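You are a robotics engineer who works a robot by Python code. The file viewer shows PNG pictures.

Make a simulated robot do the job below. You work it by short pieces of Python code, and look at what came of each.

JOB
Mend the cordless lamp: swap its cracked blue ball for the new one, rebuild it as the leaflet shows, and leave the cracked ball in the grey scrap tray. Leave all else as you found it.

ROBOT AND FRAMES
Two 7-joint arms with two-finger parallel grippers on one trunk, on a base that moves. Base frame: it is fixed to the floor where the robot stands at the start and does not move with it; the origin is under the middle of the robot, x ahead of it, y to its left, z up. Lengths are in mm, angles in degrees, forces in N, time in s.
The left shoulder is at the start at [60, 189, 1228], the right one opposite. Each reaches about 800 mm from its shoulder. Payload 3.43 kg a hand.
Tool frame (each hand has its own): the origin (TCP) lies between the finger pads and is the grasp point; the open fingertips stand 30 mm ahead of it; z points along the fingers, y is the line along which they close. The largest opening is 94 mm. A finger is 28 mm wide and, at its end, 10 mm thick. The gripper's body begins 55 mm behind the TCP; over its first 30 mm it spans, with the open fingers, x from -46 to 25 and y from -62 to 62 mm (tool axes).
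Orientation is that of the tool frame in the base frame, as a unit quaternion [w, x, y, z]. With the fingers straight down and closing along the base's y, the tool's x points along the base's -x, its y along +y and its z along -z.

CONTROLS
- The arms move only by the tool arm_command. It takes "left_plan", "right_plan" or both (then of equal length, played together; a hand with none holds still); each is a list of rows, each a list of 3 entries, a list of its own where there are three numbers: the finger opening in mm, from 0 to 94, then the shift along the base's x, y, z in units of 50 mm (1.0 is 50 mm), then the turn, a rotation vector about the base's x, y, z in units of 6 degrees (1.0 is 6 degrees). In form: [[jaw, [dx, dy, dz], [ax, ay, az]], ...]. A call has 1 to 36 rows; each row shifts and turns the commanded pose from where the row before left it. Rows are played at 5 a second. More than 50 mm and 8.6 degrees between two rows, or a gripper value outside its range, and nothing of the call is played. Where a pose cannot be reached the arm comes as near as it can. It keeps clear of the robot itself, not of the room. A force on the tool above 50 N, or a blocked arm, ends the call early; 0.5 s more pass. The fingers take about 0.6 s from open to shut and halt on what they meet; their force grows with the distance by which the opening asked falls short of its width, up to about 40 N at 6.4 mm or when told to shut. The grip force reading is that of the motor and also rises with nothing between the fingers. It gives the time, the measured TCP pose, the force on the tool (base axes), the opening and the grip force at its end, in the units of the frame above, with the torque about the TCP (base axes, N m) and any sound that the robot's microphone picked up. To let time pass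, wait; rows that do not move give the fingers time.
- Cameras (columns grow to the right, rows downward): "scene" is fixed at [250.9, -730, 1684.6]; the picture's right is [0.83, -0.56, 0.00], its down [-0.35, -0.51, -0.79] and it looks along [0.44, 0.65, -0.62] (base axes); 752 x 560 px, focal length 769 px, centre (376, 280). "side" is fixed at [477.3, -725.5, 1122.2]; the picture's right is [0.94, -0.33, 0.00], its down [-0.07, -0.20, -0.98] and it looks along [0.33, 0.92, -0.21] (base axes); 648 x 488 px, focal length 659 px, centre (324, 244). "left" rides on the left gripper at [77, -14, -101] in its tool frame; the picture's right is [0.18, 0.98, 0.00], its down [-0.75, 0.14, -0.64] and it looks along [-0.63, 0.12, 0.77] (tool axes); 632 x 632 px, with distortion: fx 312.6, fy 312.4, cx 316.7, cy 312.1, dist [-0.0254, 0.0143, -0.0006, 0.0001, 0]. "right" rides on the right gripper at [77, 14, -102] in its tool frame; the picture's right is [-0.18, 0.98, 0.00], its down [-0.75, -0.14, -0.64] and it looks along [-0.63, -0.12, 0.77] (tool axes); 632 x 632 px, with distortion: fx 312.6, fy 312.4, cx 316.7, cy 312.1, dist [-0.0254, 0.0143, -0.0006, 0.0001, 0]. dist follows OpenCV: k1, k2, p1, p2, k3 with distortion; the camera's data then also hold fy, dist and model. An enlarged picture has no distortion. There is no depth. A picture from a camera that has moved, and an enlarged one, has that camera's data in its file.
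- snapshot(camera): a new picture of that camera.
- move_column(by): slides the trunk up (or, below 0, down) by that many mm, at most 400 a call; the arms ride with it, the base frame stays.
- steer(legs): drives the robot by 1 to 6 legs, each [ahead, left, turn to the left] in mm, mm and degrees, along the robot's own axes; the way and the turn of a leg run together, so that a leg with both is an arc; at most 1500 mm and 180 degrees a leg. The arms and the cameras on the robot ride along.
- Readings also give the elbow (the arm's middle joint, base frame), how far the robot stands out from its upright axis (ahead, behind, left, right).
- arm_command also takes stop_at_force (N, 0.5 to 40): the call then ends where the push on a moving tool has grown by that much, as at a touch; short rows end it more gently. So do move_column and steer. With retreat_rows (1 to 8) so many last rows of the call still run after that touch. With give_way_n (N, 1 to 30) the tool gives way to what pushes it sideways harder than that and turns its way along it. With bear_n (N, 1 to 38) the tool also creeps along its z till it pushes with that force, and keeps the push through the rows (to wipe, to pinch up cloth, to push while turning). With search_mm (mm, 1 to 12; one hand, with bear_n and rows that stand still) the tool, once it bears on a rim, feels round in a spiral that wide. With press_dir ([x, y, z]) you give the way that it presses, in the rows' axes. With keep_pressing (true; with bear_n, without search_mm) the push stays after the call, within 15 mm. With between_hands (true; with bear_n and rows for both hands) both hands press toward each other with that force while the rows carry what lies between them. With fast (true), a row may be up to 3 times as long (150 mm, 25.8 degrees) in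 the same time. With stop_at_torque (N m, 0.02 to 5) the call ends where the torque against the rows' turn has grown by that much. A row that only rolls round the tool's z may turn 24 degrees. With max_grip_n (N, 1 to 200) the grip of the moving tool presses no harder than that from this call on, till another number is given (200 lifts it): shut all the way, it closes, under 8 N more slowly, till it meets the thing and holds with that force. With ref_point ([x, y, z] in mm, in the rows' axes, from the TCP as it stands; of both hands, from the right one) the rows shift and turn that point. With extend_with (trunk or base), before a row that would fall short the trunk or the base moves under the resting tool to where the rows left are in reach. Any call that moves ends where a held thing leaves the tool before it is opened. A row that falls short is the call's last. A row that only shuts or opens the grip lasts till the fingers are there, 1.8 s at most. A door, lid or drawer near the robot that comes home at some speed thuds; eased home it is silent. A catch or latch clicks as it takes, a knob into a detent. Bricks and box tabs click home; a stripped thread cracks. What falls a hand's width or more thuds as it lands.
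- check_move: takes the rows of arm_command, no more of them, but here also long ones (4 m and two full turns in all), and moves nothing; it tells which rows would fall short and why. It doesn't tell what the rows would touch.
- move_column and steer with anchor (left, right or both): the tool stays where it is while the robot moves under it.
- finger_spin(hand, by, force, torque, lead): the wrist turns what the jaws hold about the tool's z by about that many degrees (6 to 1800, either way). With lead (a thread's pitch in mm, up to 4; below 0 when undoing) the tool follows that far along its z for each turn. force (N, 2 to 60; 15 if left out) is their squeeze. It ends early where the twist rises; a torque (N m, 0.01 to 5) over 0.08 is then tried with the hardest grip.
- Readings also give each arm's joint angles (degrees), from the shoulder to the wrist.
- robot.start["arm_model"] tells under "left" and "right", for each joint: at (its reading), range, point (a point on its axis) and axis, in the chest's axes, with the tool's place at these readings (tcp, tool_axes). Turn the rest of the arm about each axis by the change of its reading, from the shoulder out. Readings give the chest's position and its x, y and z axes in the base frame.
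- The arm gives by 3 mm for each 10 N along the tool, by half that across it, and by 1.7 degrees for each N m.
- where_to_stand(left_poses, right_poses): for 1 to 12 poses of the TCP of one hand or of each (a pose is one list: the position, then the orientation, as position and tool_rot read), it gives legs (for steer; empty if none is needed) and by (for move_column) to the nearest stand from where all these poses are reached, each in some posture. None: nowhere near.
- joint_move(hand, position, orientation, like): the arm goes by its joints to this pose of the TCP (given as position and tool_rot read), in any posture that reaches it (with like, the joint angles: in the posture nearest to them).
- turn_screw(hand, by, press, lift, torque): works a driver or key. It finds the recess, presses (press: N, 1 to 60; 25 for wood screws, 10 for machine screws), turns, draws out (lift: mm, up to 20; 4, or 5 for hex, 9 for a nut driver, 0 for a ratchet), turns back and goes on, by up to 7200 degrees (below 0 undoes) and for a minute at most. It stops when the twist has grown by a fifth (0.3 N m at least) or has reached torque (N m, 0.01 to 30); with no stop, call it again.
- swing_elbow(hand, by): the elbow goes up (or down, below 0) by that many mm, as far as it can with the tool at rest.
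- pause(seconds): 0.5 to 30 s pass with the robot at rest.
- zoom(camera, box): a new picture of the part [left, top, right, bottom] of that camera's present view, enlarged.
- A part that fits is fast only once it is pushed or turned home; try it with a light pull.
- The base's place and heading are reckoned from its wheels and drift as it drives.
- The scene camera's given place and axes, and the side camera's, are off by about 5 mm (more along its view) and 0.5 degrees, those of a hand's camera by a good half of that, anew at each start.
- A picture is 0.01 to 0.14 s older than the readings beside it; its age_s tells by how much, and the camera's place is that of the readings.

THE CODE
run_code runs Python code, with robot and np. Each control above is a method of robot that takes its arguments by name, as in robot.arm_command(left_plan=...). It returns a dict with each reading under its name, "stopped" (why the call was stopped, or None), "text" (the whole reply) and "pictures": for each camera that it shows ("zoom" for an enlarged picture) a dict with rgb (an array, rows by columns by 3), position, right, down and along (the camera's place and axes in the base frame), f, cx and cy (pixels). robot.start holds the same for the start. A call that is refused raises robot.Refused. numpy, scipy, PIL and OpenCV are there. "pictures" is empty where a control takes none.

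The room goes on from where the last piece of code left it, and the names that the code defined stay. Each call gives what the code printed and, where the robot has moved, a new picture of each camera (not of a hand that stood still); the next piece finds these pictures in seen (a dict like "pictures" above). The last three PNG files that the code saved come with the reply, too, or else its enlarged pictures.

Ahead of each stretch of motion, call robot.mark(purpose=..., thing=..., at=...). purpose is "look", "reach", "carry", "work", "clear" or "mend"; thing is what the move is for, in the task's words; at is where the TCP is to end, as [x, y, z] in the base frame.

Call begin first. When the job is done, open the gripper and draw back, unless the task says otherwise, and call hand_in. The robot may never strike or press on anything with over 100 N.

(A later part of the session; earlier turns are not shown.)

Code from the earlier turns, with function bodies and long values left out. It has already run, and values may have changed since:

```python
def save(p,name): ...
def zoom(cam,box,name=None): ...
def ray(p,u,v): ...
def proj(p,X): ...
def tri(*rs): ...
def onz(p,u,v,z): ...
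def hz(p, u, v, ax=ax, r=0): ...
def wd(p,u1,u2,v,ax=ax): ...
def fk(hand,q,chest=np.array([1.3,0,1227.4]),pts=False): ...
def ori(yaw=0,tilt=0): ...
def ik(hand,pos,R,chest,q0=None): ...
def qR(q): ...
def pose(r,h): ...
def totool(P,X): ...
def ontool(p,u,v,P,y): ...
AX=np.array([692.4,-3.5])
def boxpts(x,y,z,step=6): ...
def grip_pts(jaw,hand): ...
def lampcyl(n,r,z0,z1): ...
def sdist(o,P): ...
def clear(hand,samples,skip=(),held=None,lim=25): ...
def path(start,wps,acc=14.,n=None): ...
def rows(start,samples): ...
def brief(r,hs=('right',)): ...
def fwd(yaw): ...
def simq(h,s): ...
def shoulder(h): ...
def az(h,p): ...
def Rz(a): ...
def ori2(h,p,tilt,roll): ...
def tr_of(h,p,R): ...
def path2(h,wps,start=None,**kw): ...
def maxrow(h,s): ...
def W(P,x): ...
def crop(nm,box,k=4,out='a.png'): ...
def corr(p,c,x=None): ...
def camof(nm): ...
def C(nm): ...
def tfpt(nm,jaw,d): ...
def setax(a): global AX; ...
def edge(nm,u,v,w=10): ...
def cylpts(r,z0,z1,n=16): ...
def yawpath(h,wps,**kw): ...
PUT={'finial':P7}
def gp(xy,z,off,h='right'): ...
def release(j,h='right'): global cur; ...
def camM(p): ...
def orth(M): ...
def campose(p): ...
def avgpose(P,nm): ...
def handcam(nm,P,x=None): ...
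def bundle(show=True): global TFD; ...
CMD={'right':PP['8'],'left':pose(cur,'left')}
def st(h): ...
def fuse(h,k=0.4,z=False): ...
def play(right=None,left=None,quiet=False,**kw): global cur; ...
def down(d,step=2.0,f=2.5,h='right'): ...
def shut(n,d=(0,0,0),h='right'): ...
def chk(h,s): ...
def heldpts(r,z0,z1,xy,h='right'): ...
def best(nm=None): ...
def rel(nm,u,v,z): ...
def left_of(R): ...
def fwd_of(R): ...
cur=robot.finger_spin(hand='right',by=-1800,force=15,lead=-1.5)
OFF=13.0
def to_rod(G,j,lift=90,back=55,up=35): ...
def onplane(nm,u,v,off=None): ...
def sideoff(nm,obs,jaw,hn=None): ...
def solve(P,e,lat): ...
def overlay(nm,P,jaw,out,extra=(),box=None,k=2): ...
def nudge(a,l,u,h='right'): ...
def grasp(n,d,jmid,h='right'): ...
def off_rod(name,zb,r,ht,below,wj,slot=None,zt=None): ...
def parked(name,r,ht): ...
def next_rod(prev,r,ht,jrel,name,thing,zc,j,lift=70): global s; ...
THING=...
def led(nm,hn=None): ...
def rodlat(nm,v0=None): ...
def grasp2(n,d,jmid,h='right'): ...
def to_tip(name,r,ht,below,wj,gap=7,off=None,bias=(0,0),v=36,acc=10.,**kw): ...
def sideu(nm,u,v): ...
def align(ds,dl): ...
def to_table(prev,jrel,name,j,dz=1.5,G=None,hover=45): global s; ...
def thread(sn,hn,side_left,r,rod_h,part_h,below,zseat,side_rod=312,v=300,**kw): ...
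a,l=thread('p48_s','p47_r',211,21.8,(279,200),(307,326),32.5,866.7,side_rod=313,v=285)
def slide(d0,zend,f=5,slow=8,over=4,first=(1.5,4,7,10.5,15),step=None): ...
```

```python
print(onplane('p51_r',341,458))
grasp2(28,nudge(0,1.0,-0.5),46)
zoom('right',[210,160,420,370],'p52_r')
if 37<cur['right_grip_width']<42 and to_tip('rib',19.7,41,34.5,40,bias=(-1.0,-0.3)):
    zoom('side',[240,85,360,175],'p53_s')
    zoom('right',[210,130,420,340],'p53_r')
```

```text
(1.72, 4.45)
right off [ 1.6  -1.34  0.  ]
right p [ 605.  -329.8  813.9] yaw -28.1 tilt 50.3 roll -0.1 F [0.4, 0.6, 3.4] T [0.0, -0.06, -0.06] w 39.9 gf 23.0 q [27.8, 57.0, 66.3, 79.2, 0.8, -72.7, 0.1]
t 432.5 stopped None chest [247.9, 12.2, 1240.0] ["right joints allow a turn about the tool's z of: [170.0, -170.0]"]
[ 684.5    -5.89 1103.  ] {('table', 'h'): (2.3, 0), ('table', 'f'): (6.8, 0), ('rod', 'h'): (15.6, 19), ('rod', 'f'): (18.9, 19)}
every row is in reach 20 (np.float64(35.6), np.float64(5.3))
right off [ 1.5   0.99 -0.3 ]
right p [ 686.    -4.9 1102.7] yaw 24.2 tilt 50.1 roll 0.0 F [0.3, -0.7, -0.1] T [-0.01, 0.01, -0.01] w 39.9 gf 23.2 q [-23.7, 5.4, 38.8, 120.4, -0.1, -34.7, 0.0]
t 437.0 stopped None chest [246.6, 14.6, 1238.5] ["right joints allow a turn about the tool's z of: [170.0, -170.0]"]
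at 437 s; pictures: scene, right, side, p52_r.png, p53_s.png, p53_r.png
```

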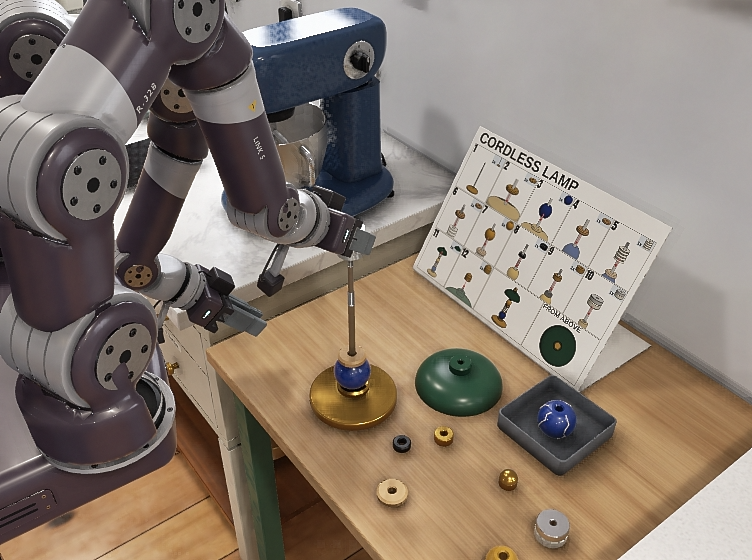

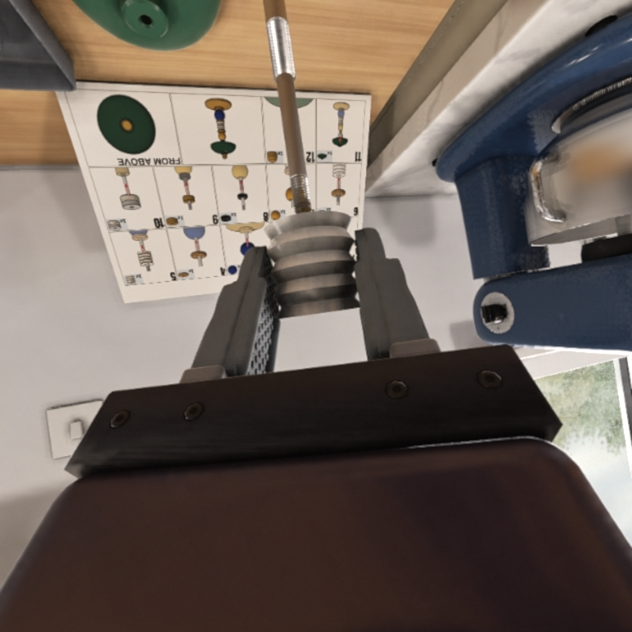

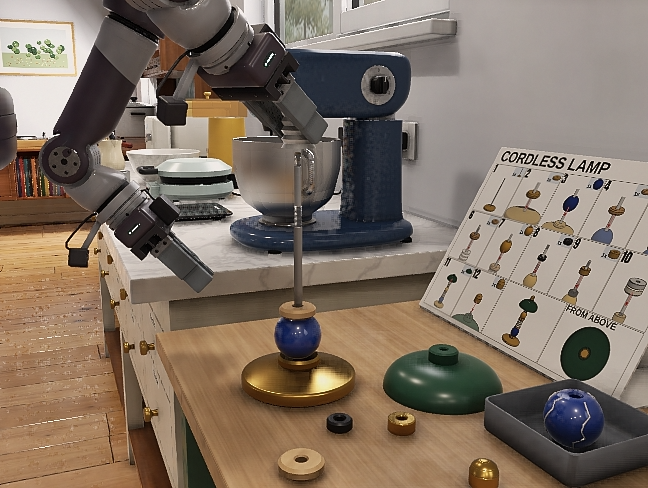

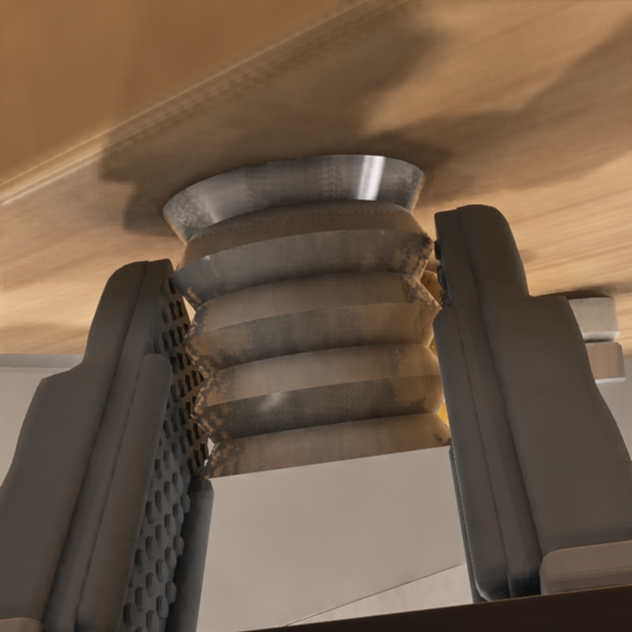

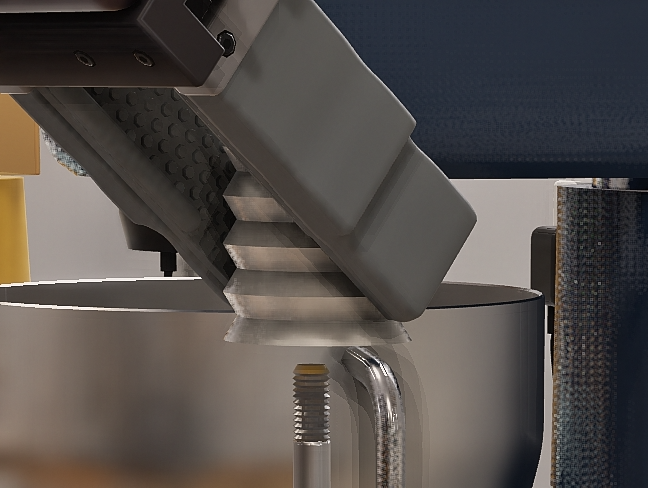

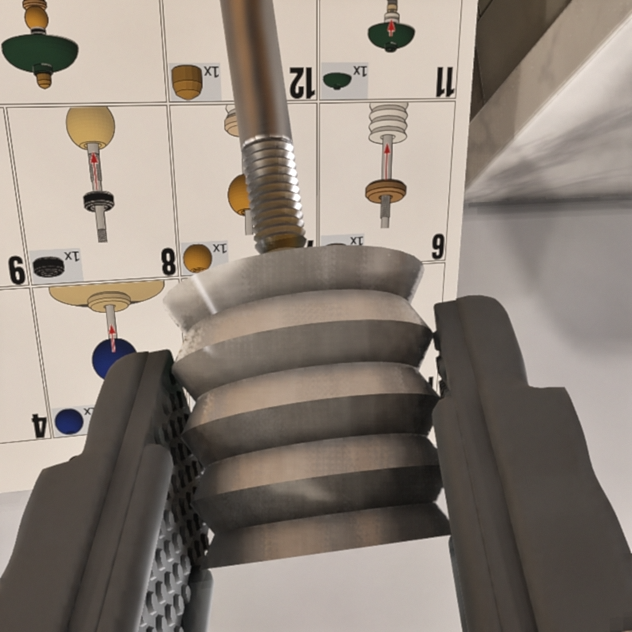

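```python
a,l=thread('p53_s','p53_r',317.5,0,(278,235),(293.5,280),0,0,v=343)
zb=sideu('p53_s',317,343)[1]; below=st('right')[0][2]-zb; print(zb,below)
robot.mark(purpose='carry',thing=THING['rib'],at=list(gp(AX,878+below,OFF)))
slide(nudge(a,l,0),878+below,f=8,first=(0.3,1.5,4,7,10.5,15),step=999+below)
zoom('side',[232,225,352,315],'p54_s')
zoom('right',[210,160,420,370],'p54_r')
```

```text
(-1.14, -44.34) (0.26, -37.14)
rod is ahead -2.80 left -1.40 of the part
1066.2937861676978 36.58621383230229
right off [0.38 0.72 1.91]
right p [683.5  -7.2 914. ] yaw 24.5 tilt 50.1 roll 0.0 F [0.9, 0.4, 0.3] T [0.03, -0.04, 0.0] w 39.9 gf 22.9 q [-23.4, 39.2, 53.7, 95.4, -0.2, -58.5, -0.1]
t 447.1 stopped stopped in row 25 (right hand): the force on the tool changed by as much as was asked; the commanded pose now lies on the row's line, as far along as the tool got chest [247.0, 14.8, 1238.4] ["right joints allow a turn about the tool's z of: [170.0, -170.0]", "stopped in row 25 (right hand): the force on the tool changed by as much as was asked; the commanded pose now lies on the row's line, as far along as the tool got"]
at 447 s; pictures: scene, right, side, p54_s.png, p54_r.png
```

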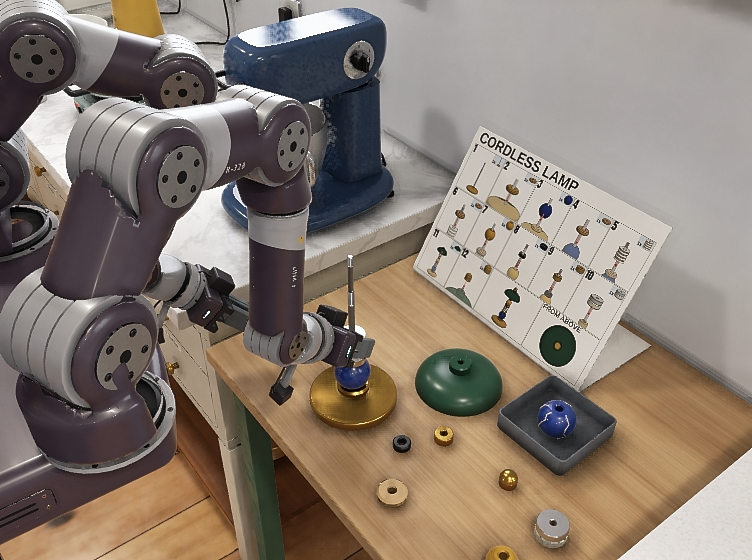

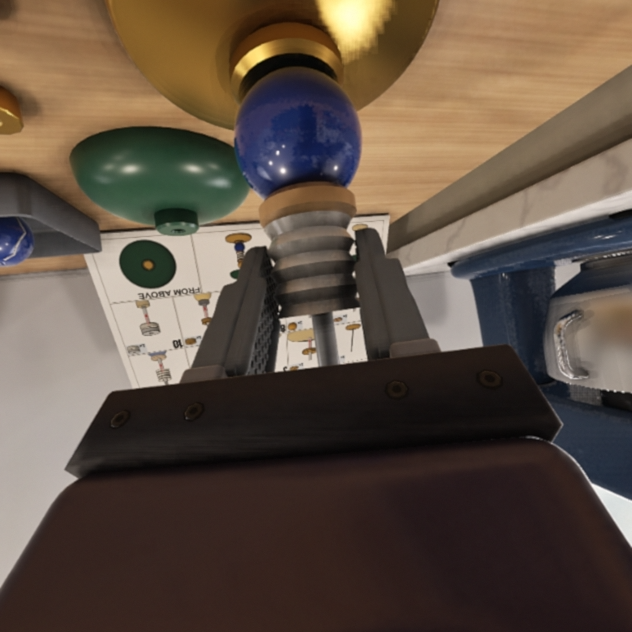

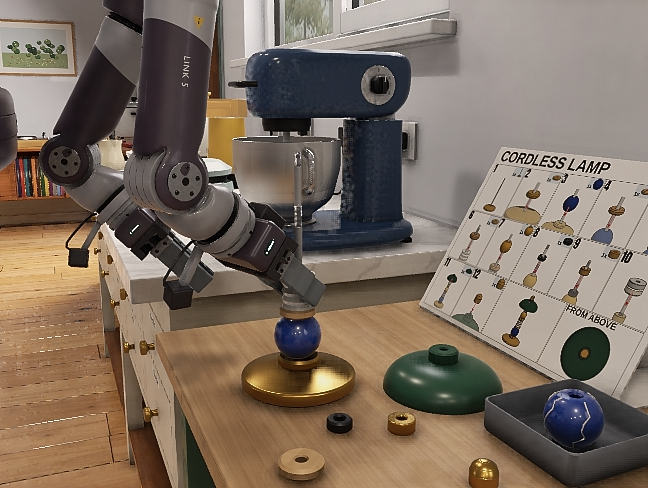

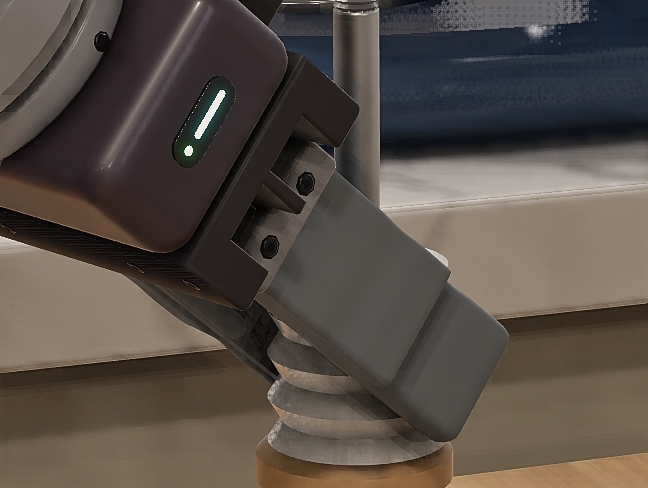

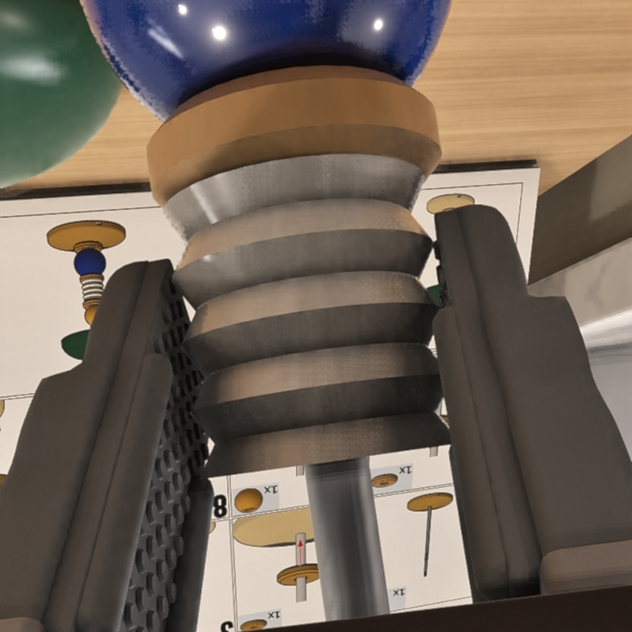

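```python
lampcyl('rib',19.7,878,918.5); print(PUT['disc2'][0])
if to_table('rib',54,'disc2',60,dz=1.8):
    zoom('right',[210,150,420,360],'p55_r')
```

```text
[ 627.12 -187.82  809.6 ]
[ 627.12 -187.82  811.4 ] {('table', 'f'): (0.8, 11), ('rib', 'f'): (5.7, 0), ('disc2P', 'f'): (8.0, 10), ('disc1', 'f'): (8.3, 0), ('rod', 'f'): (20.4, 0)}
every row is in reach 12 (np.float64(38.1), np.float64(6.0))
right off [-1.02 -0.48  1.1 ]
right p [ 626.1 -188.3  812.5] yaw -2.7 tilt 50.3 roll -0.0 F [-0.7, -0.6, -0.3] T [0.01, 0.04, 0.01] w 60.2 gf 0.1 q [3.0, 59.1, 65.6, 81.4, 0.1, -76.5, 0.0]
t 450.6 stopped None chest [246.8, 14.3, 1238.5] ["right joints allow a turn about the tool's z of: [170.0, -170.0]"]
at 451 s; pictures: scene, right, side, p55_r.png
```

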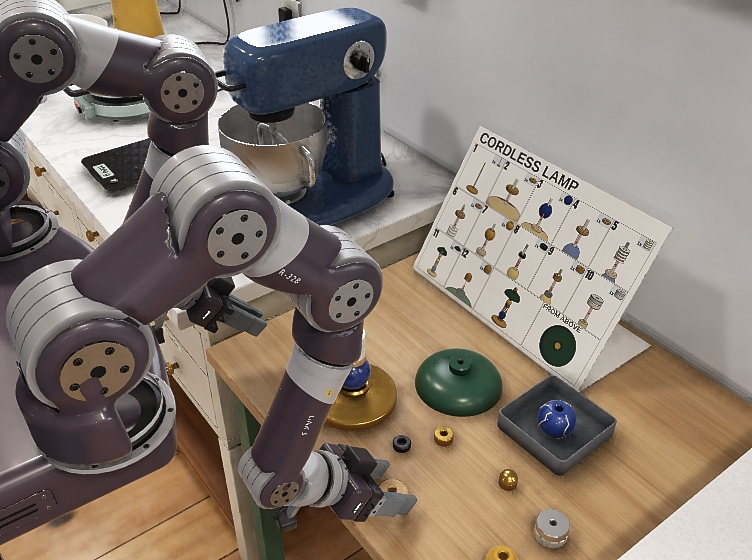

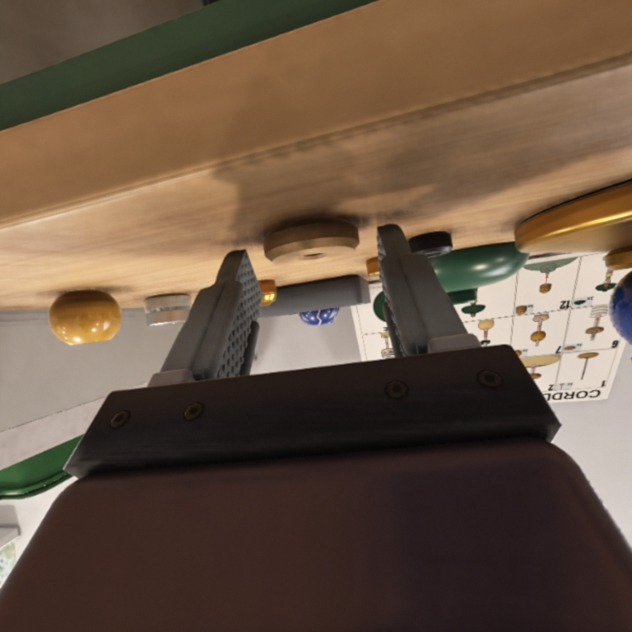

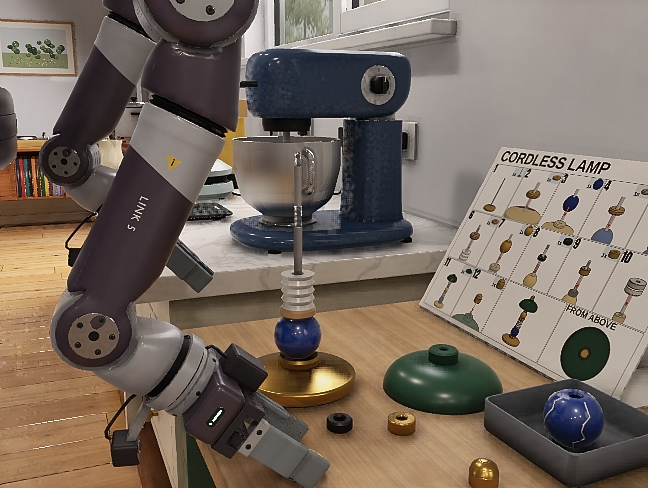

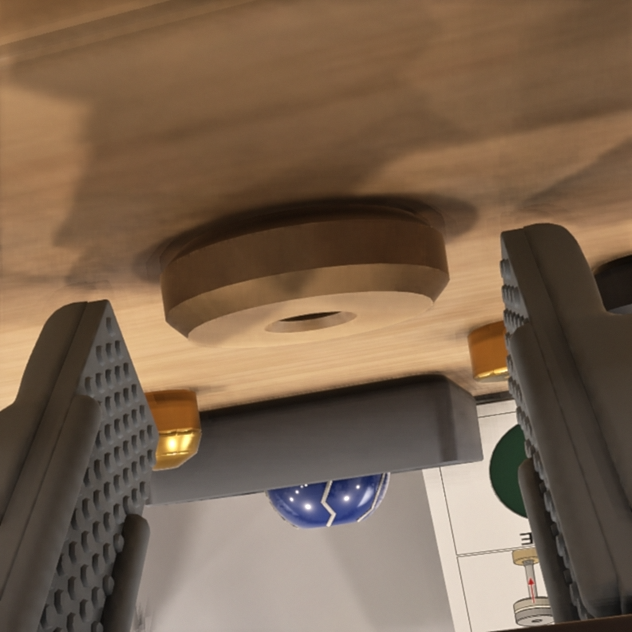

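```python
grasp2(24,nudge(0.8,0.3,-1.6),50)
zoom('right',[210,150,420,360],'p56_r')
```

```text
right off [-0.53 -1.65  0.36]
right p [ 627.  -189.4  810.6] yaw -2.5 tilt 50.2 roll 0.0 F [0.5, -0.6, -0.5] T [0.0, 0.01, 0.03] w 44.2 gf 23.0 q [3.2, 59.3, 65.5, 81.2, -0.1, -76.2, 0.0]
t 452.1 stopped None chest [246.8, 14.2, 1238.5] ["right joints allow a turn about the tool's z of: [170.0, -170.0]"]
at 452 s; pictures: scene, right, side, p56_r.png
```

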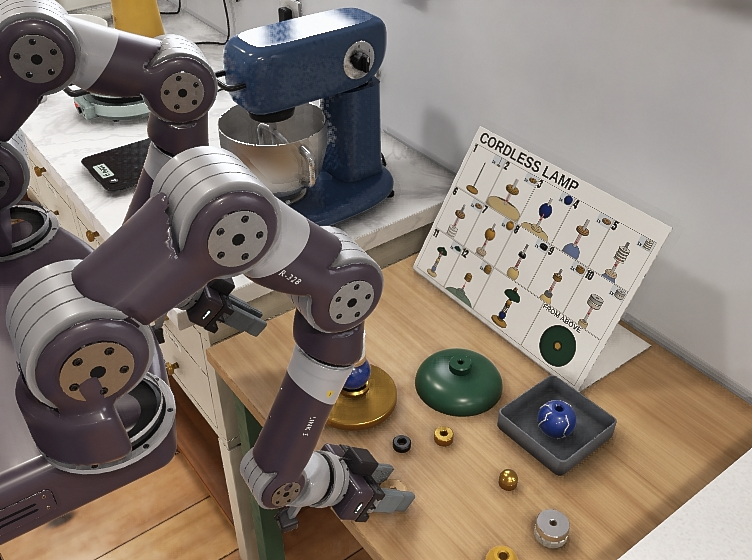

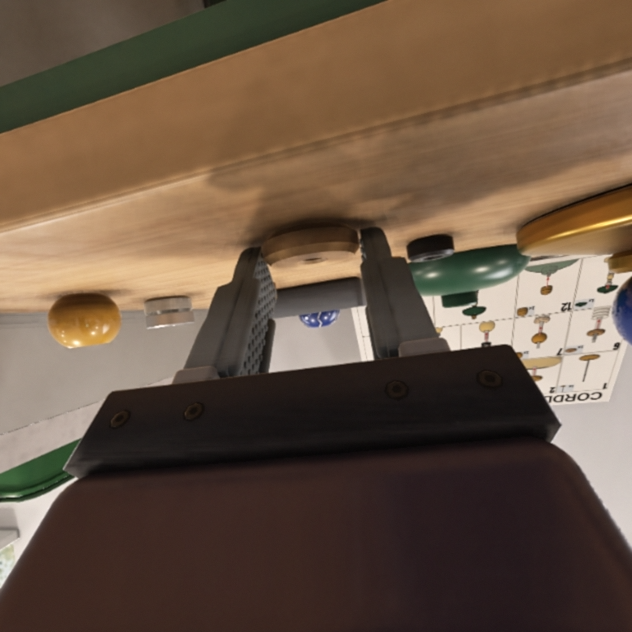

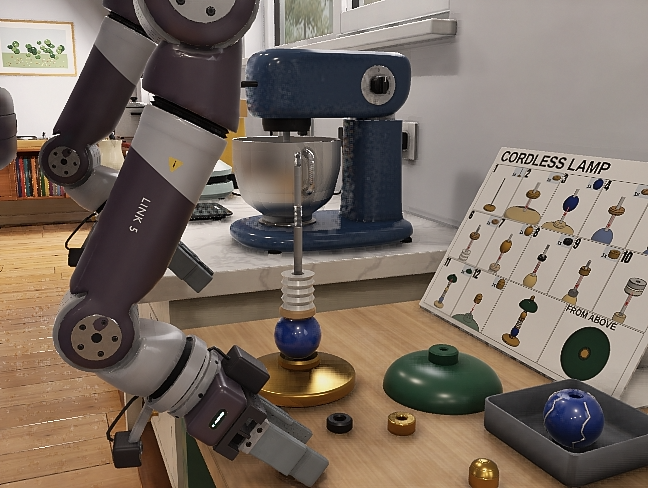

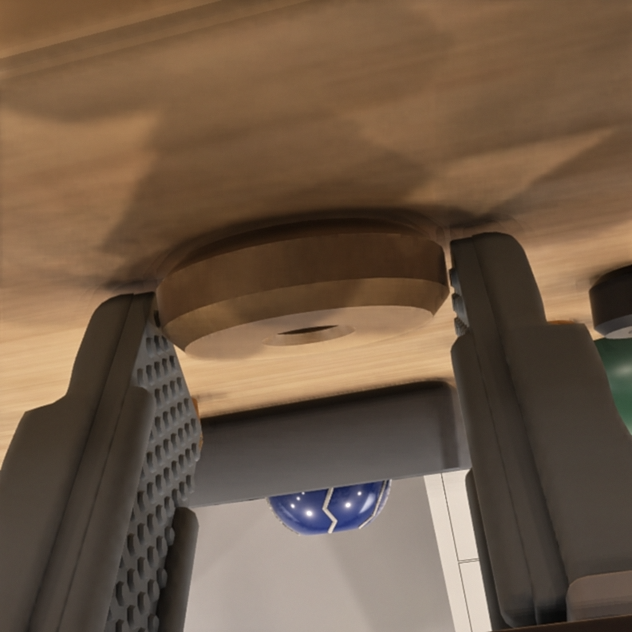

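```python
if to_tip('disc2',21.8,12,31.5,44,bias=(-1.8,-0.6)):
    zoom('side',[240,85,360,175],'p57_s')
    zoom('right',[210,130,420,340],'p57_r')
```

```text
[ 683.86   -6.43 1100.  ] {('table', 'h'): (1.9, 0), ('table', 'f'): (3.4, 0), ('rod', 'h'): (17.6, 16), ('rod', 'f'): (18.5, 16)}
every row is in reach 17 (np.float64(35.8), np.float64(3.8))
right off [ 1.24  0.43 -0.5 ]
right p [ 685.1   -6.  1099.5] yaw 23.8 tilt 49.9 roll -0.1 F [-0.2, 0.1, -0.4] T [0.0, 0.0, 0.02] w 44.2 gf 22.8 q [-23.7, 7.2, 37.2, 121.6, 0.8, -36.0, -0.3]
t 456.0 stopped None chest [246.5, 14.6, 1238.5] ["right joints allow a turn about the tool's z of: [170.0, -170.0]"]
at 456 s; pictures: scene, right, side, p57_s.png, p57_r.png
```

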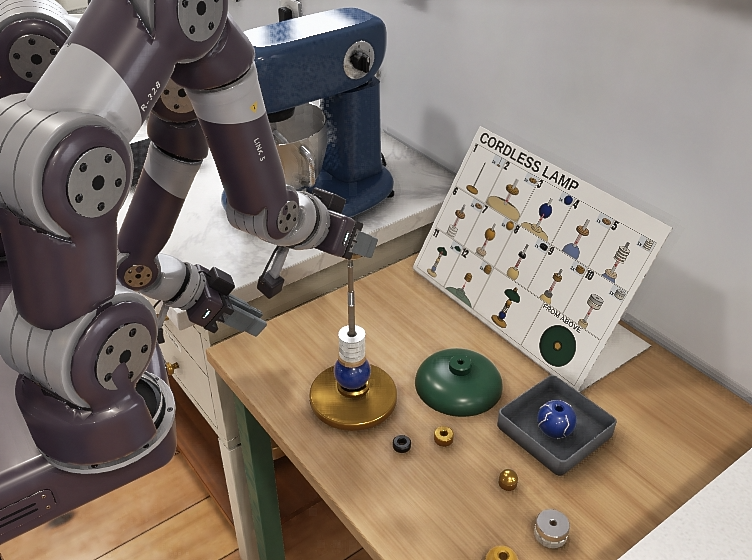

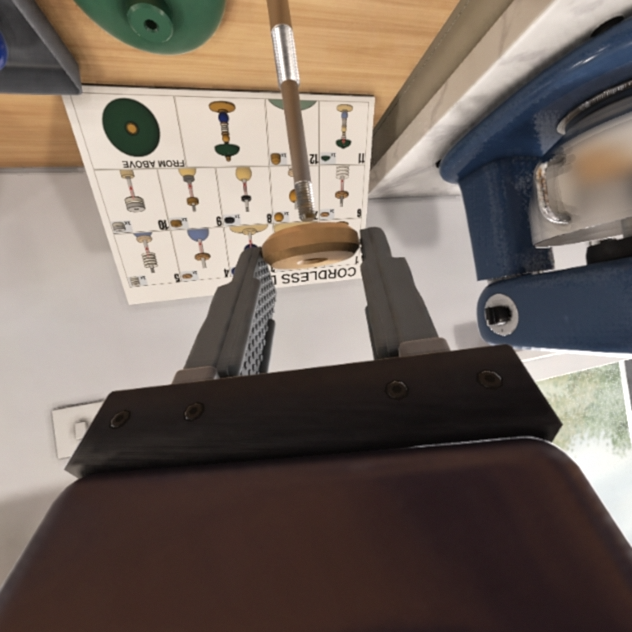

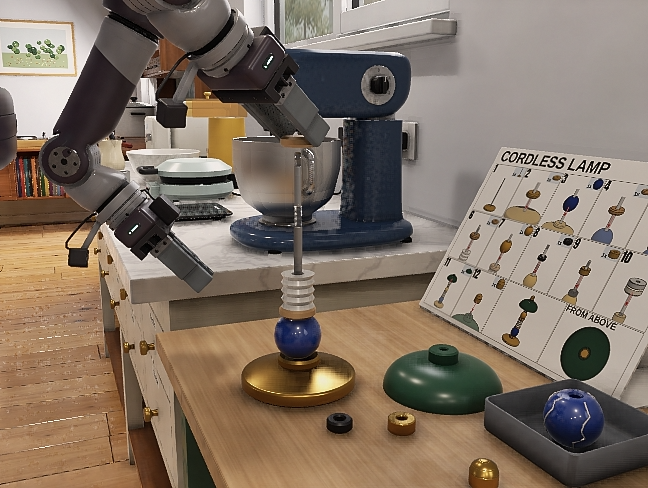

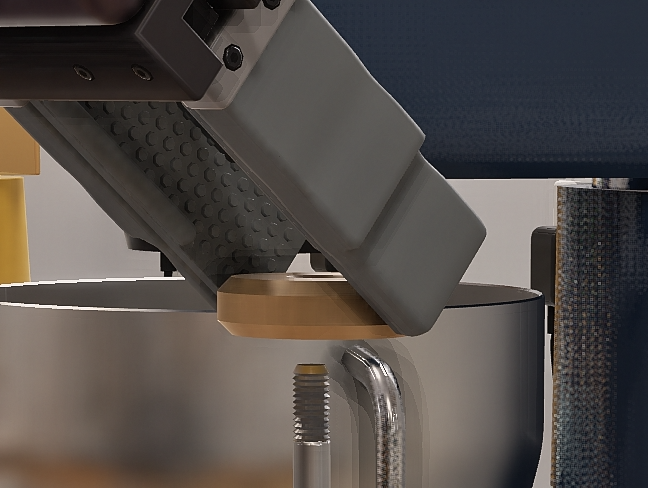

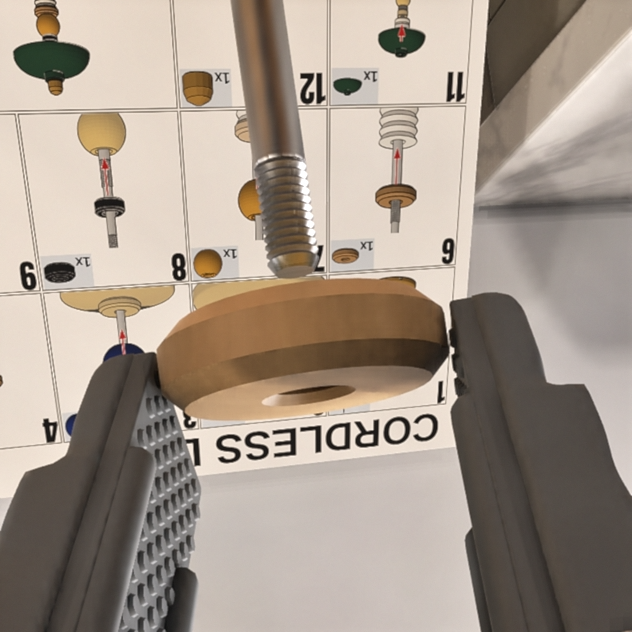

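```python
a,l=thread('p57_s','p57_r',217,21.8,(293,270),(309,395),0,0,v=305)
zb=sideu('p57_s',320,336)[1]; below=st('right')[0][2]-zb; print(zb,below)
robot.mark(purpose='carry',thing=THING['disc2'],at=list(gp(AX,918.5+below,OFF)))
slide(nudge(a,l*0.6,0),918.5+below,f=8,first=(0.3,1.5,4,7,10.5,15),step=999+below)
zoom('side',[232,195,352,285],'p58_s')
zoom('right',[210,150,420,360],'p58_r')
```

```text
(0.31, -38.7) (0.11, -19.42)
rod is ahead -2.28 left 0.20 of the part
1067.7638467448771 32.03615325512283
right off [-0.43  0.88  2.36]
right p [681.8  -6.2 950.4] yaw 24.1 tilt 50.5 roll -0.0 F [4.2, -1.4, 6.2] T [0.03, -0.04, -0.05] w 44.2 gf 22.2 q [-23.9, 33.4, 50.5, 103.0, 0.4, -57.5, -0.1]
t 464.1 stopped None chest [246.7, 14.6, 1238.7] ["right joints allow a turn about the tool's z of: [170.0, -170.0]"]
at 464 s; pictures: scene, right, side, p58_s.png, p58_r.png
```

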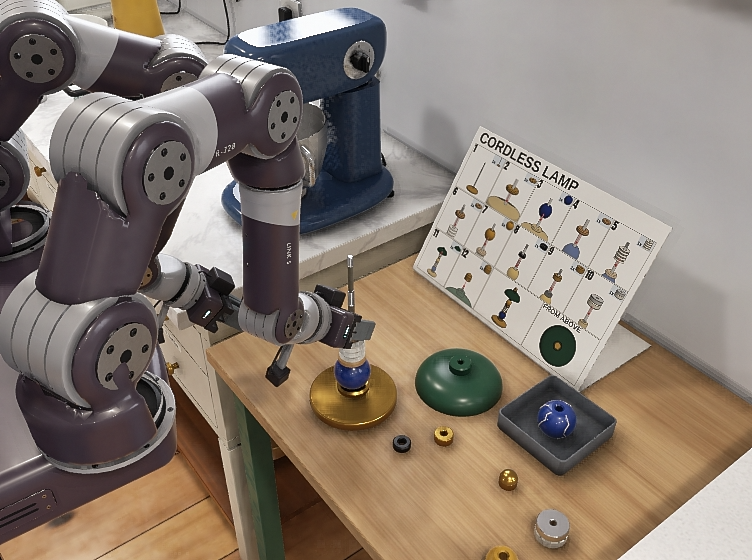

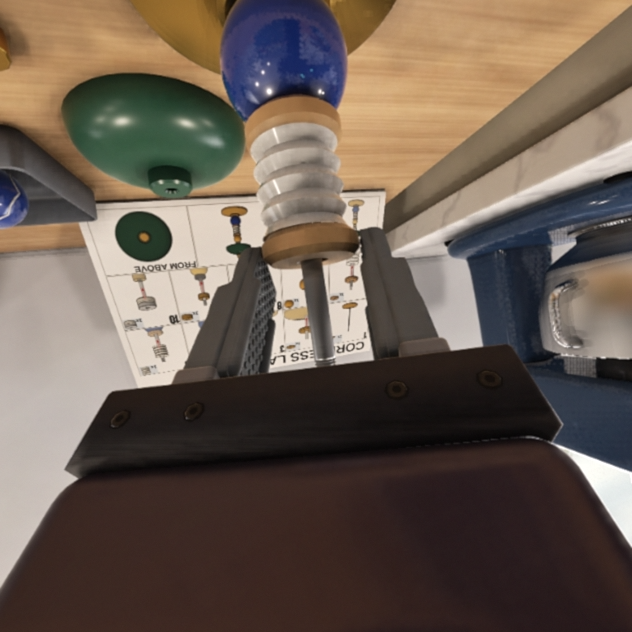

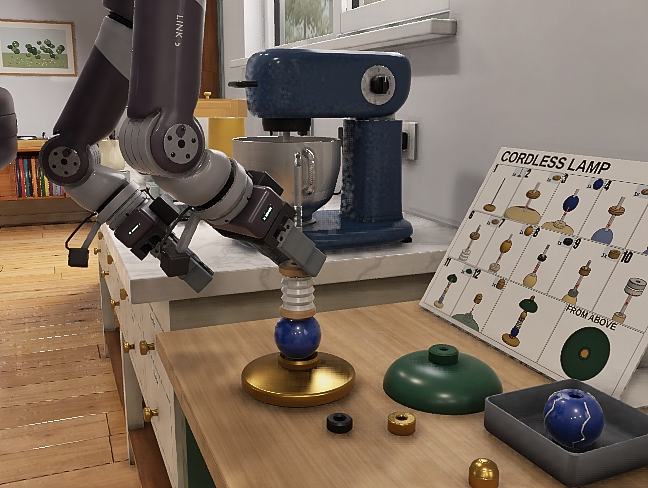

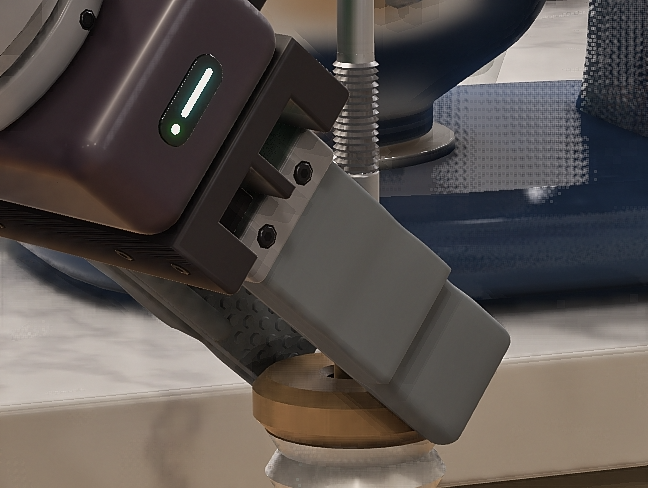

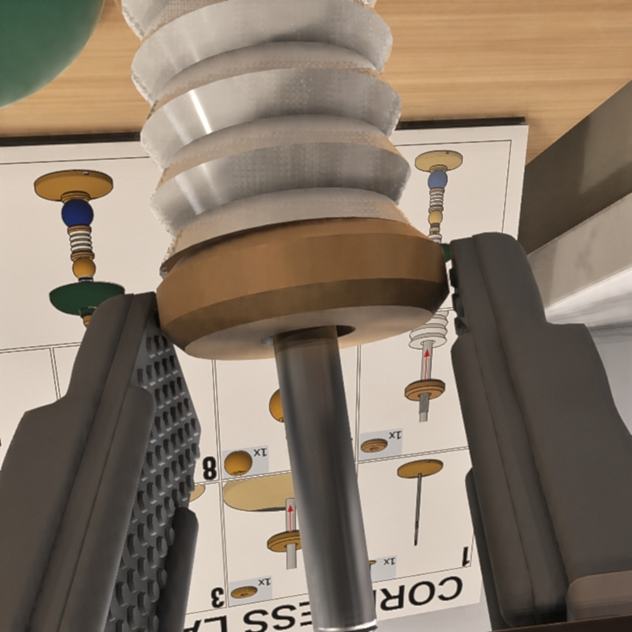

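```python
lampcyl('disc2',21.8,918.5,930.5); print(PUT['amber'][0])
CMD['right']=(np.array([682.3,-7.0,948.3]),CMD['right'][1])
if to_table('disc2',58,'amber',58,dz=0.5,hover=60):
    zoom('right',[210,150,420,360],'p59_r')
```

```text
[ 678.51 -358.99  812.2 ]
[ 678.51 -358.99  812.7 ] {('table', 'f'): (2.2, 15), ('disc2', 'f'): (6.7, 0), ('amberP', 'f'): (7.7, 15), ('rib', 'f'): (10.0, 0), ('table', 'b'): (16.0, 15), ('rod', 'f'): (23.5, 0)}
every row is in reach 16 (np.float64(41.1), np.float64(6.8))
right off [0.39 0.39 0.8 ]
right p [ 678.9 -358.6  813.5] yaw -26.2 tilt 50.2 roll -0.0 F [-0.1, -0.5, -0.3] T [0.01, 0.0, 0.0] w 58.4 gf 0.1 q [27.1, 61.7, 52.9, 76.0, -0.2, -60.8, -0.1]
t 468.8 stopped None chest [248.6, 12.4, 1239.1] ["right joints allow a turn about the tool's z of: [170.0, -170.0]"]
at 469 s; pictures: scene, right, side, p59_r.png
```

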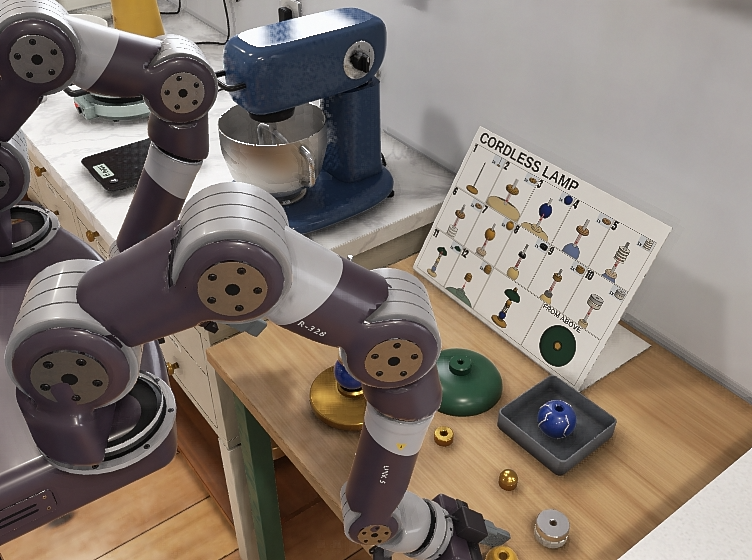

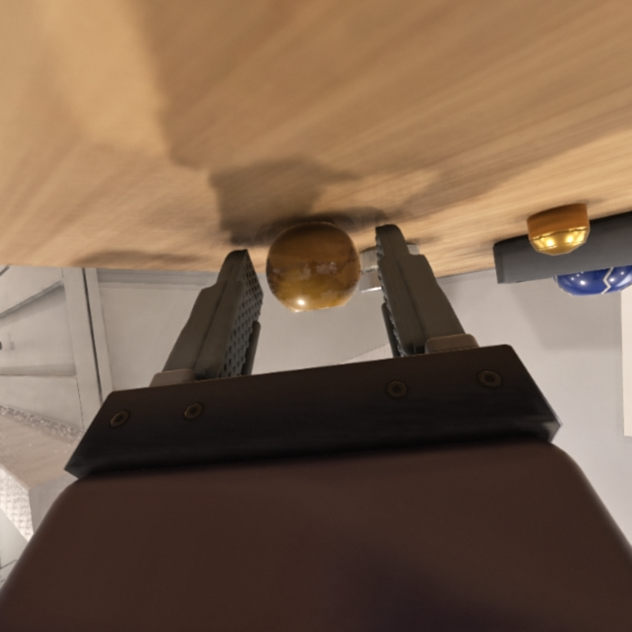

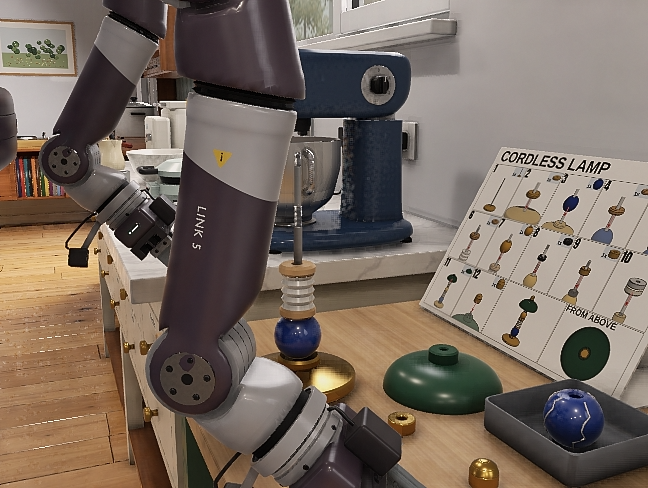

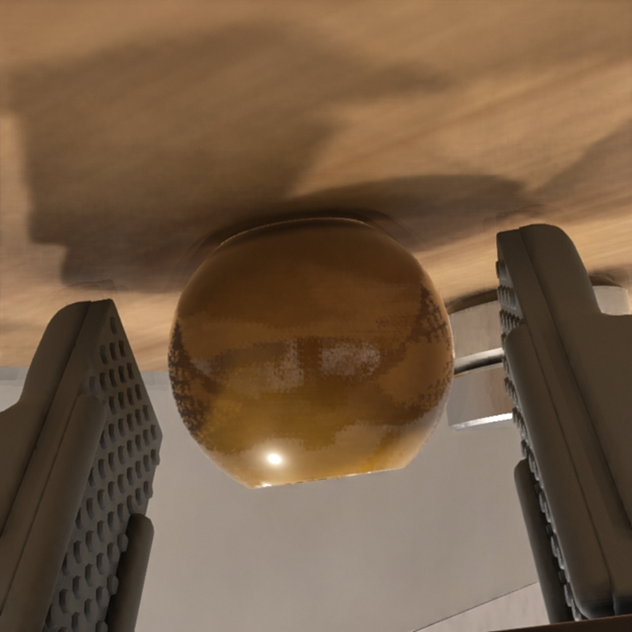

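```python
grasp2(32,nudge(0,0,0),49)
zoom('right',[210,150,420,360],'p60_r')
if 39<cur['right_grip_width']<45 and to_tip('amber',21.3,36,33.5,42,bias=(-2.2,-0.6),v=34,acc=9.):
    zoom('side',[240,85,360,175],'p61_s')
    zoom('right',[210,130,420,340],'p61_r')
```

```text
right off [0.13 0.03 0.18]
right p [ 678.8 -358.8  813.2] yaw -26.2 tilt 49.9 roll -0.1 F [-0.9, -0.1, 0.4] T [-0.01, -0.03, 0.01] w 41.1 gf 31.7 q [27.2, 61.7, 52.8, 76.0, -0.3, -60.5, -0.1]
t 470.3 stopped None chest [248.5, 12.4, 1239.1] ["right joints allow a turn about the tool's z of: [170.0, -170.0]"]
[ 683.53   -6.66 1102.  ] {('table', 'h'): (2.4, 0), ('table', 'f'): (5.9, 0), ('rod', 'h'): (17.0, 21), ('rod', 'f'): (18.6, 21), ('table', 'b'): (20.1, 0)}
every row is in reach 22 (np.float64(32.5), np.float64(4.5))
right off [ 0.27  1.26 -1.6 ]
right p [ 683.8   -5.4 1100.4] yaw 23.9 tilt 49.9 roll -0.3 F [-0.3, 0.4, -0.6] T [0.0, 0.03, -0.01] w 41.1 gf 31.6 q [-24.1, 4.9, 40.3, 120.2, 1.3, -35.4, -0.8]
t 475.3 stopped None chest [247.1, 14.1, 1238.6] ["right joints allow a turn about the tool's z of: [170.0, -170.0]"]
at 475 s; pictures: scene, right, side, p60_r.png, p61_s.png, p61_r.png
```

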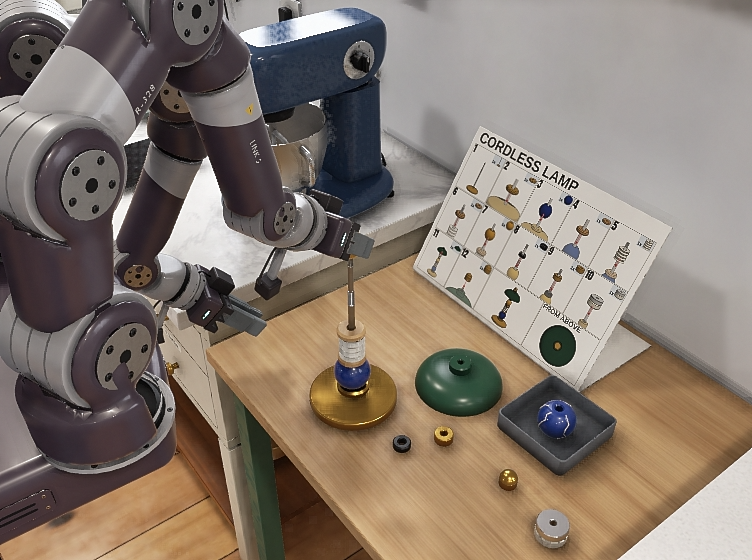

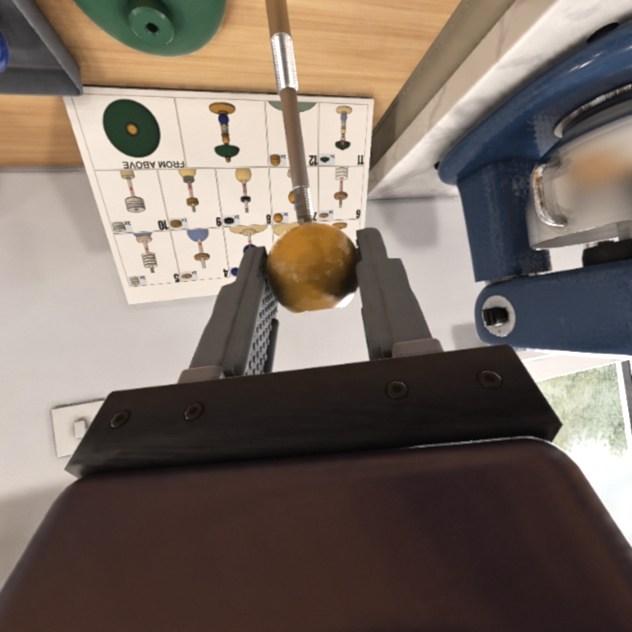

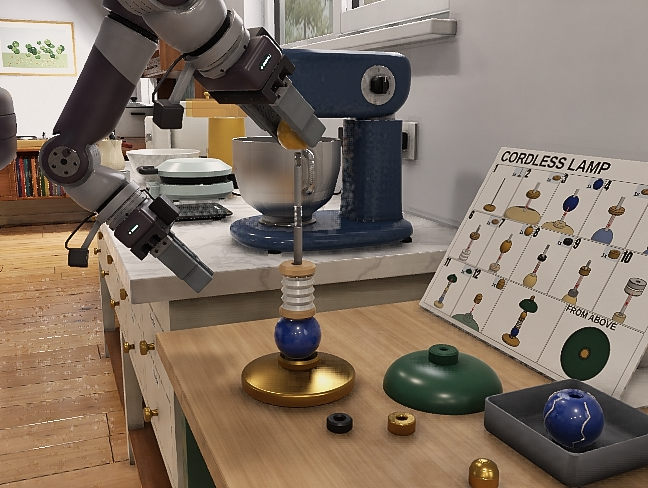

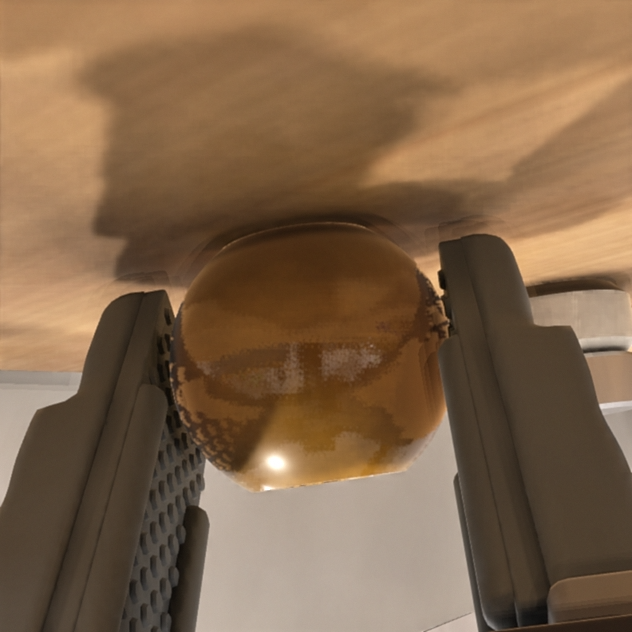

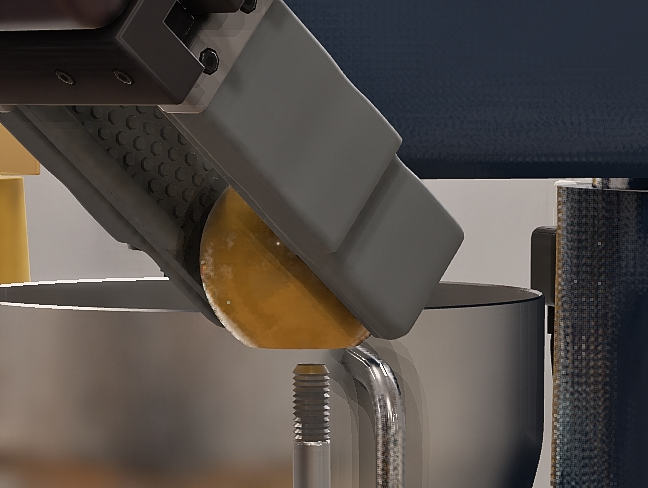

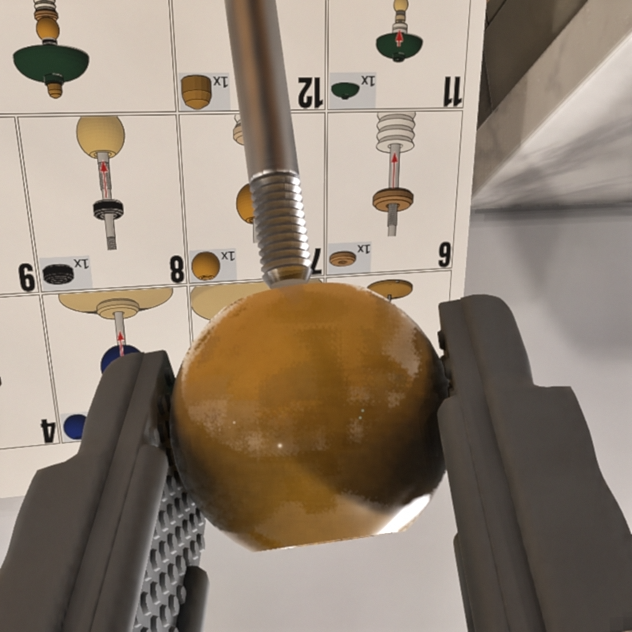

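```python
a,l=thread('p61_s','p61_r',301.5,0,(286,268),(311,420),0,0,v=345)
zb=sideu('p61_s',301,348)[1]; below=st('right')[0][2]-zb; print(zb,below)
robot.mark(purpose='carry',thing=THING['amber'],at=list(gp(AX,930.5+below,OFF)))
slide(nudge(a*0.85,l*0.85,0),930.5+below,f=7,first=(0,0.7,3,6,10,15),step=999+below)
zoom('side',[232,185,352,275],'p62_s')
zoom('right',[210,150,420,360],'p62_r')
```

```text
(-0.83, -39.22) (-0.16, -15.62)
rod is ahead 2.32 left -0.67 of the part
1065.2501329949516 36.1098670050485
right off [-0.67  0.07 -0.01]
right p [685.   -5.8 964.1] yaw 23.8 tilt 50.1 roll -0.3 F [0.2, -0.4, 0.5] T [-0.01, 0.05, -0.01] w 41.1 gf 32.1 q [-24.0, 28.8, 52.2, 103.0, 0.9, -54.2, -0.3]
t 483.0 stopped None chest [247.3, 14.1, 1238.6] ["right joints allow a turn about the tool's z of: [170.0, -170.0]"]
at 483 s; pictures: scene, right, side, p62_s.png, p62_r.png
```

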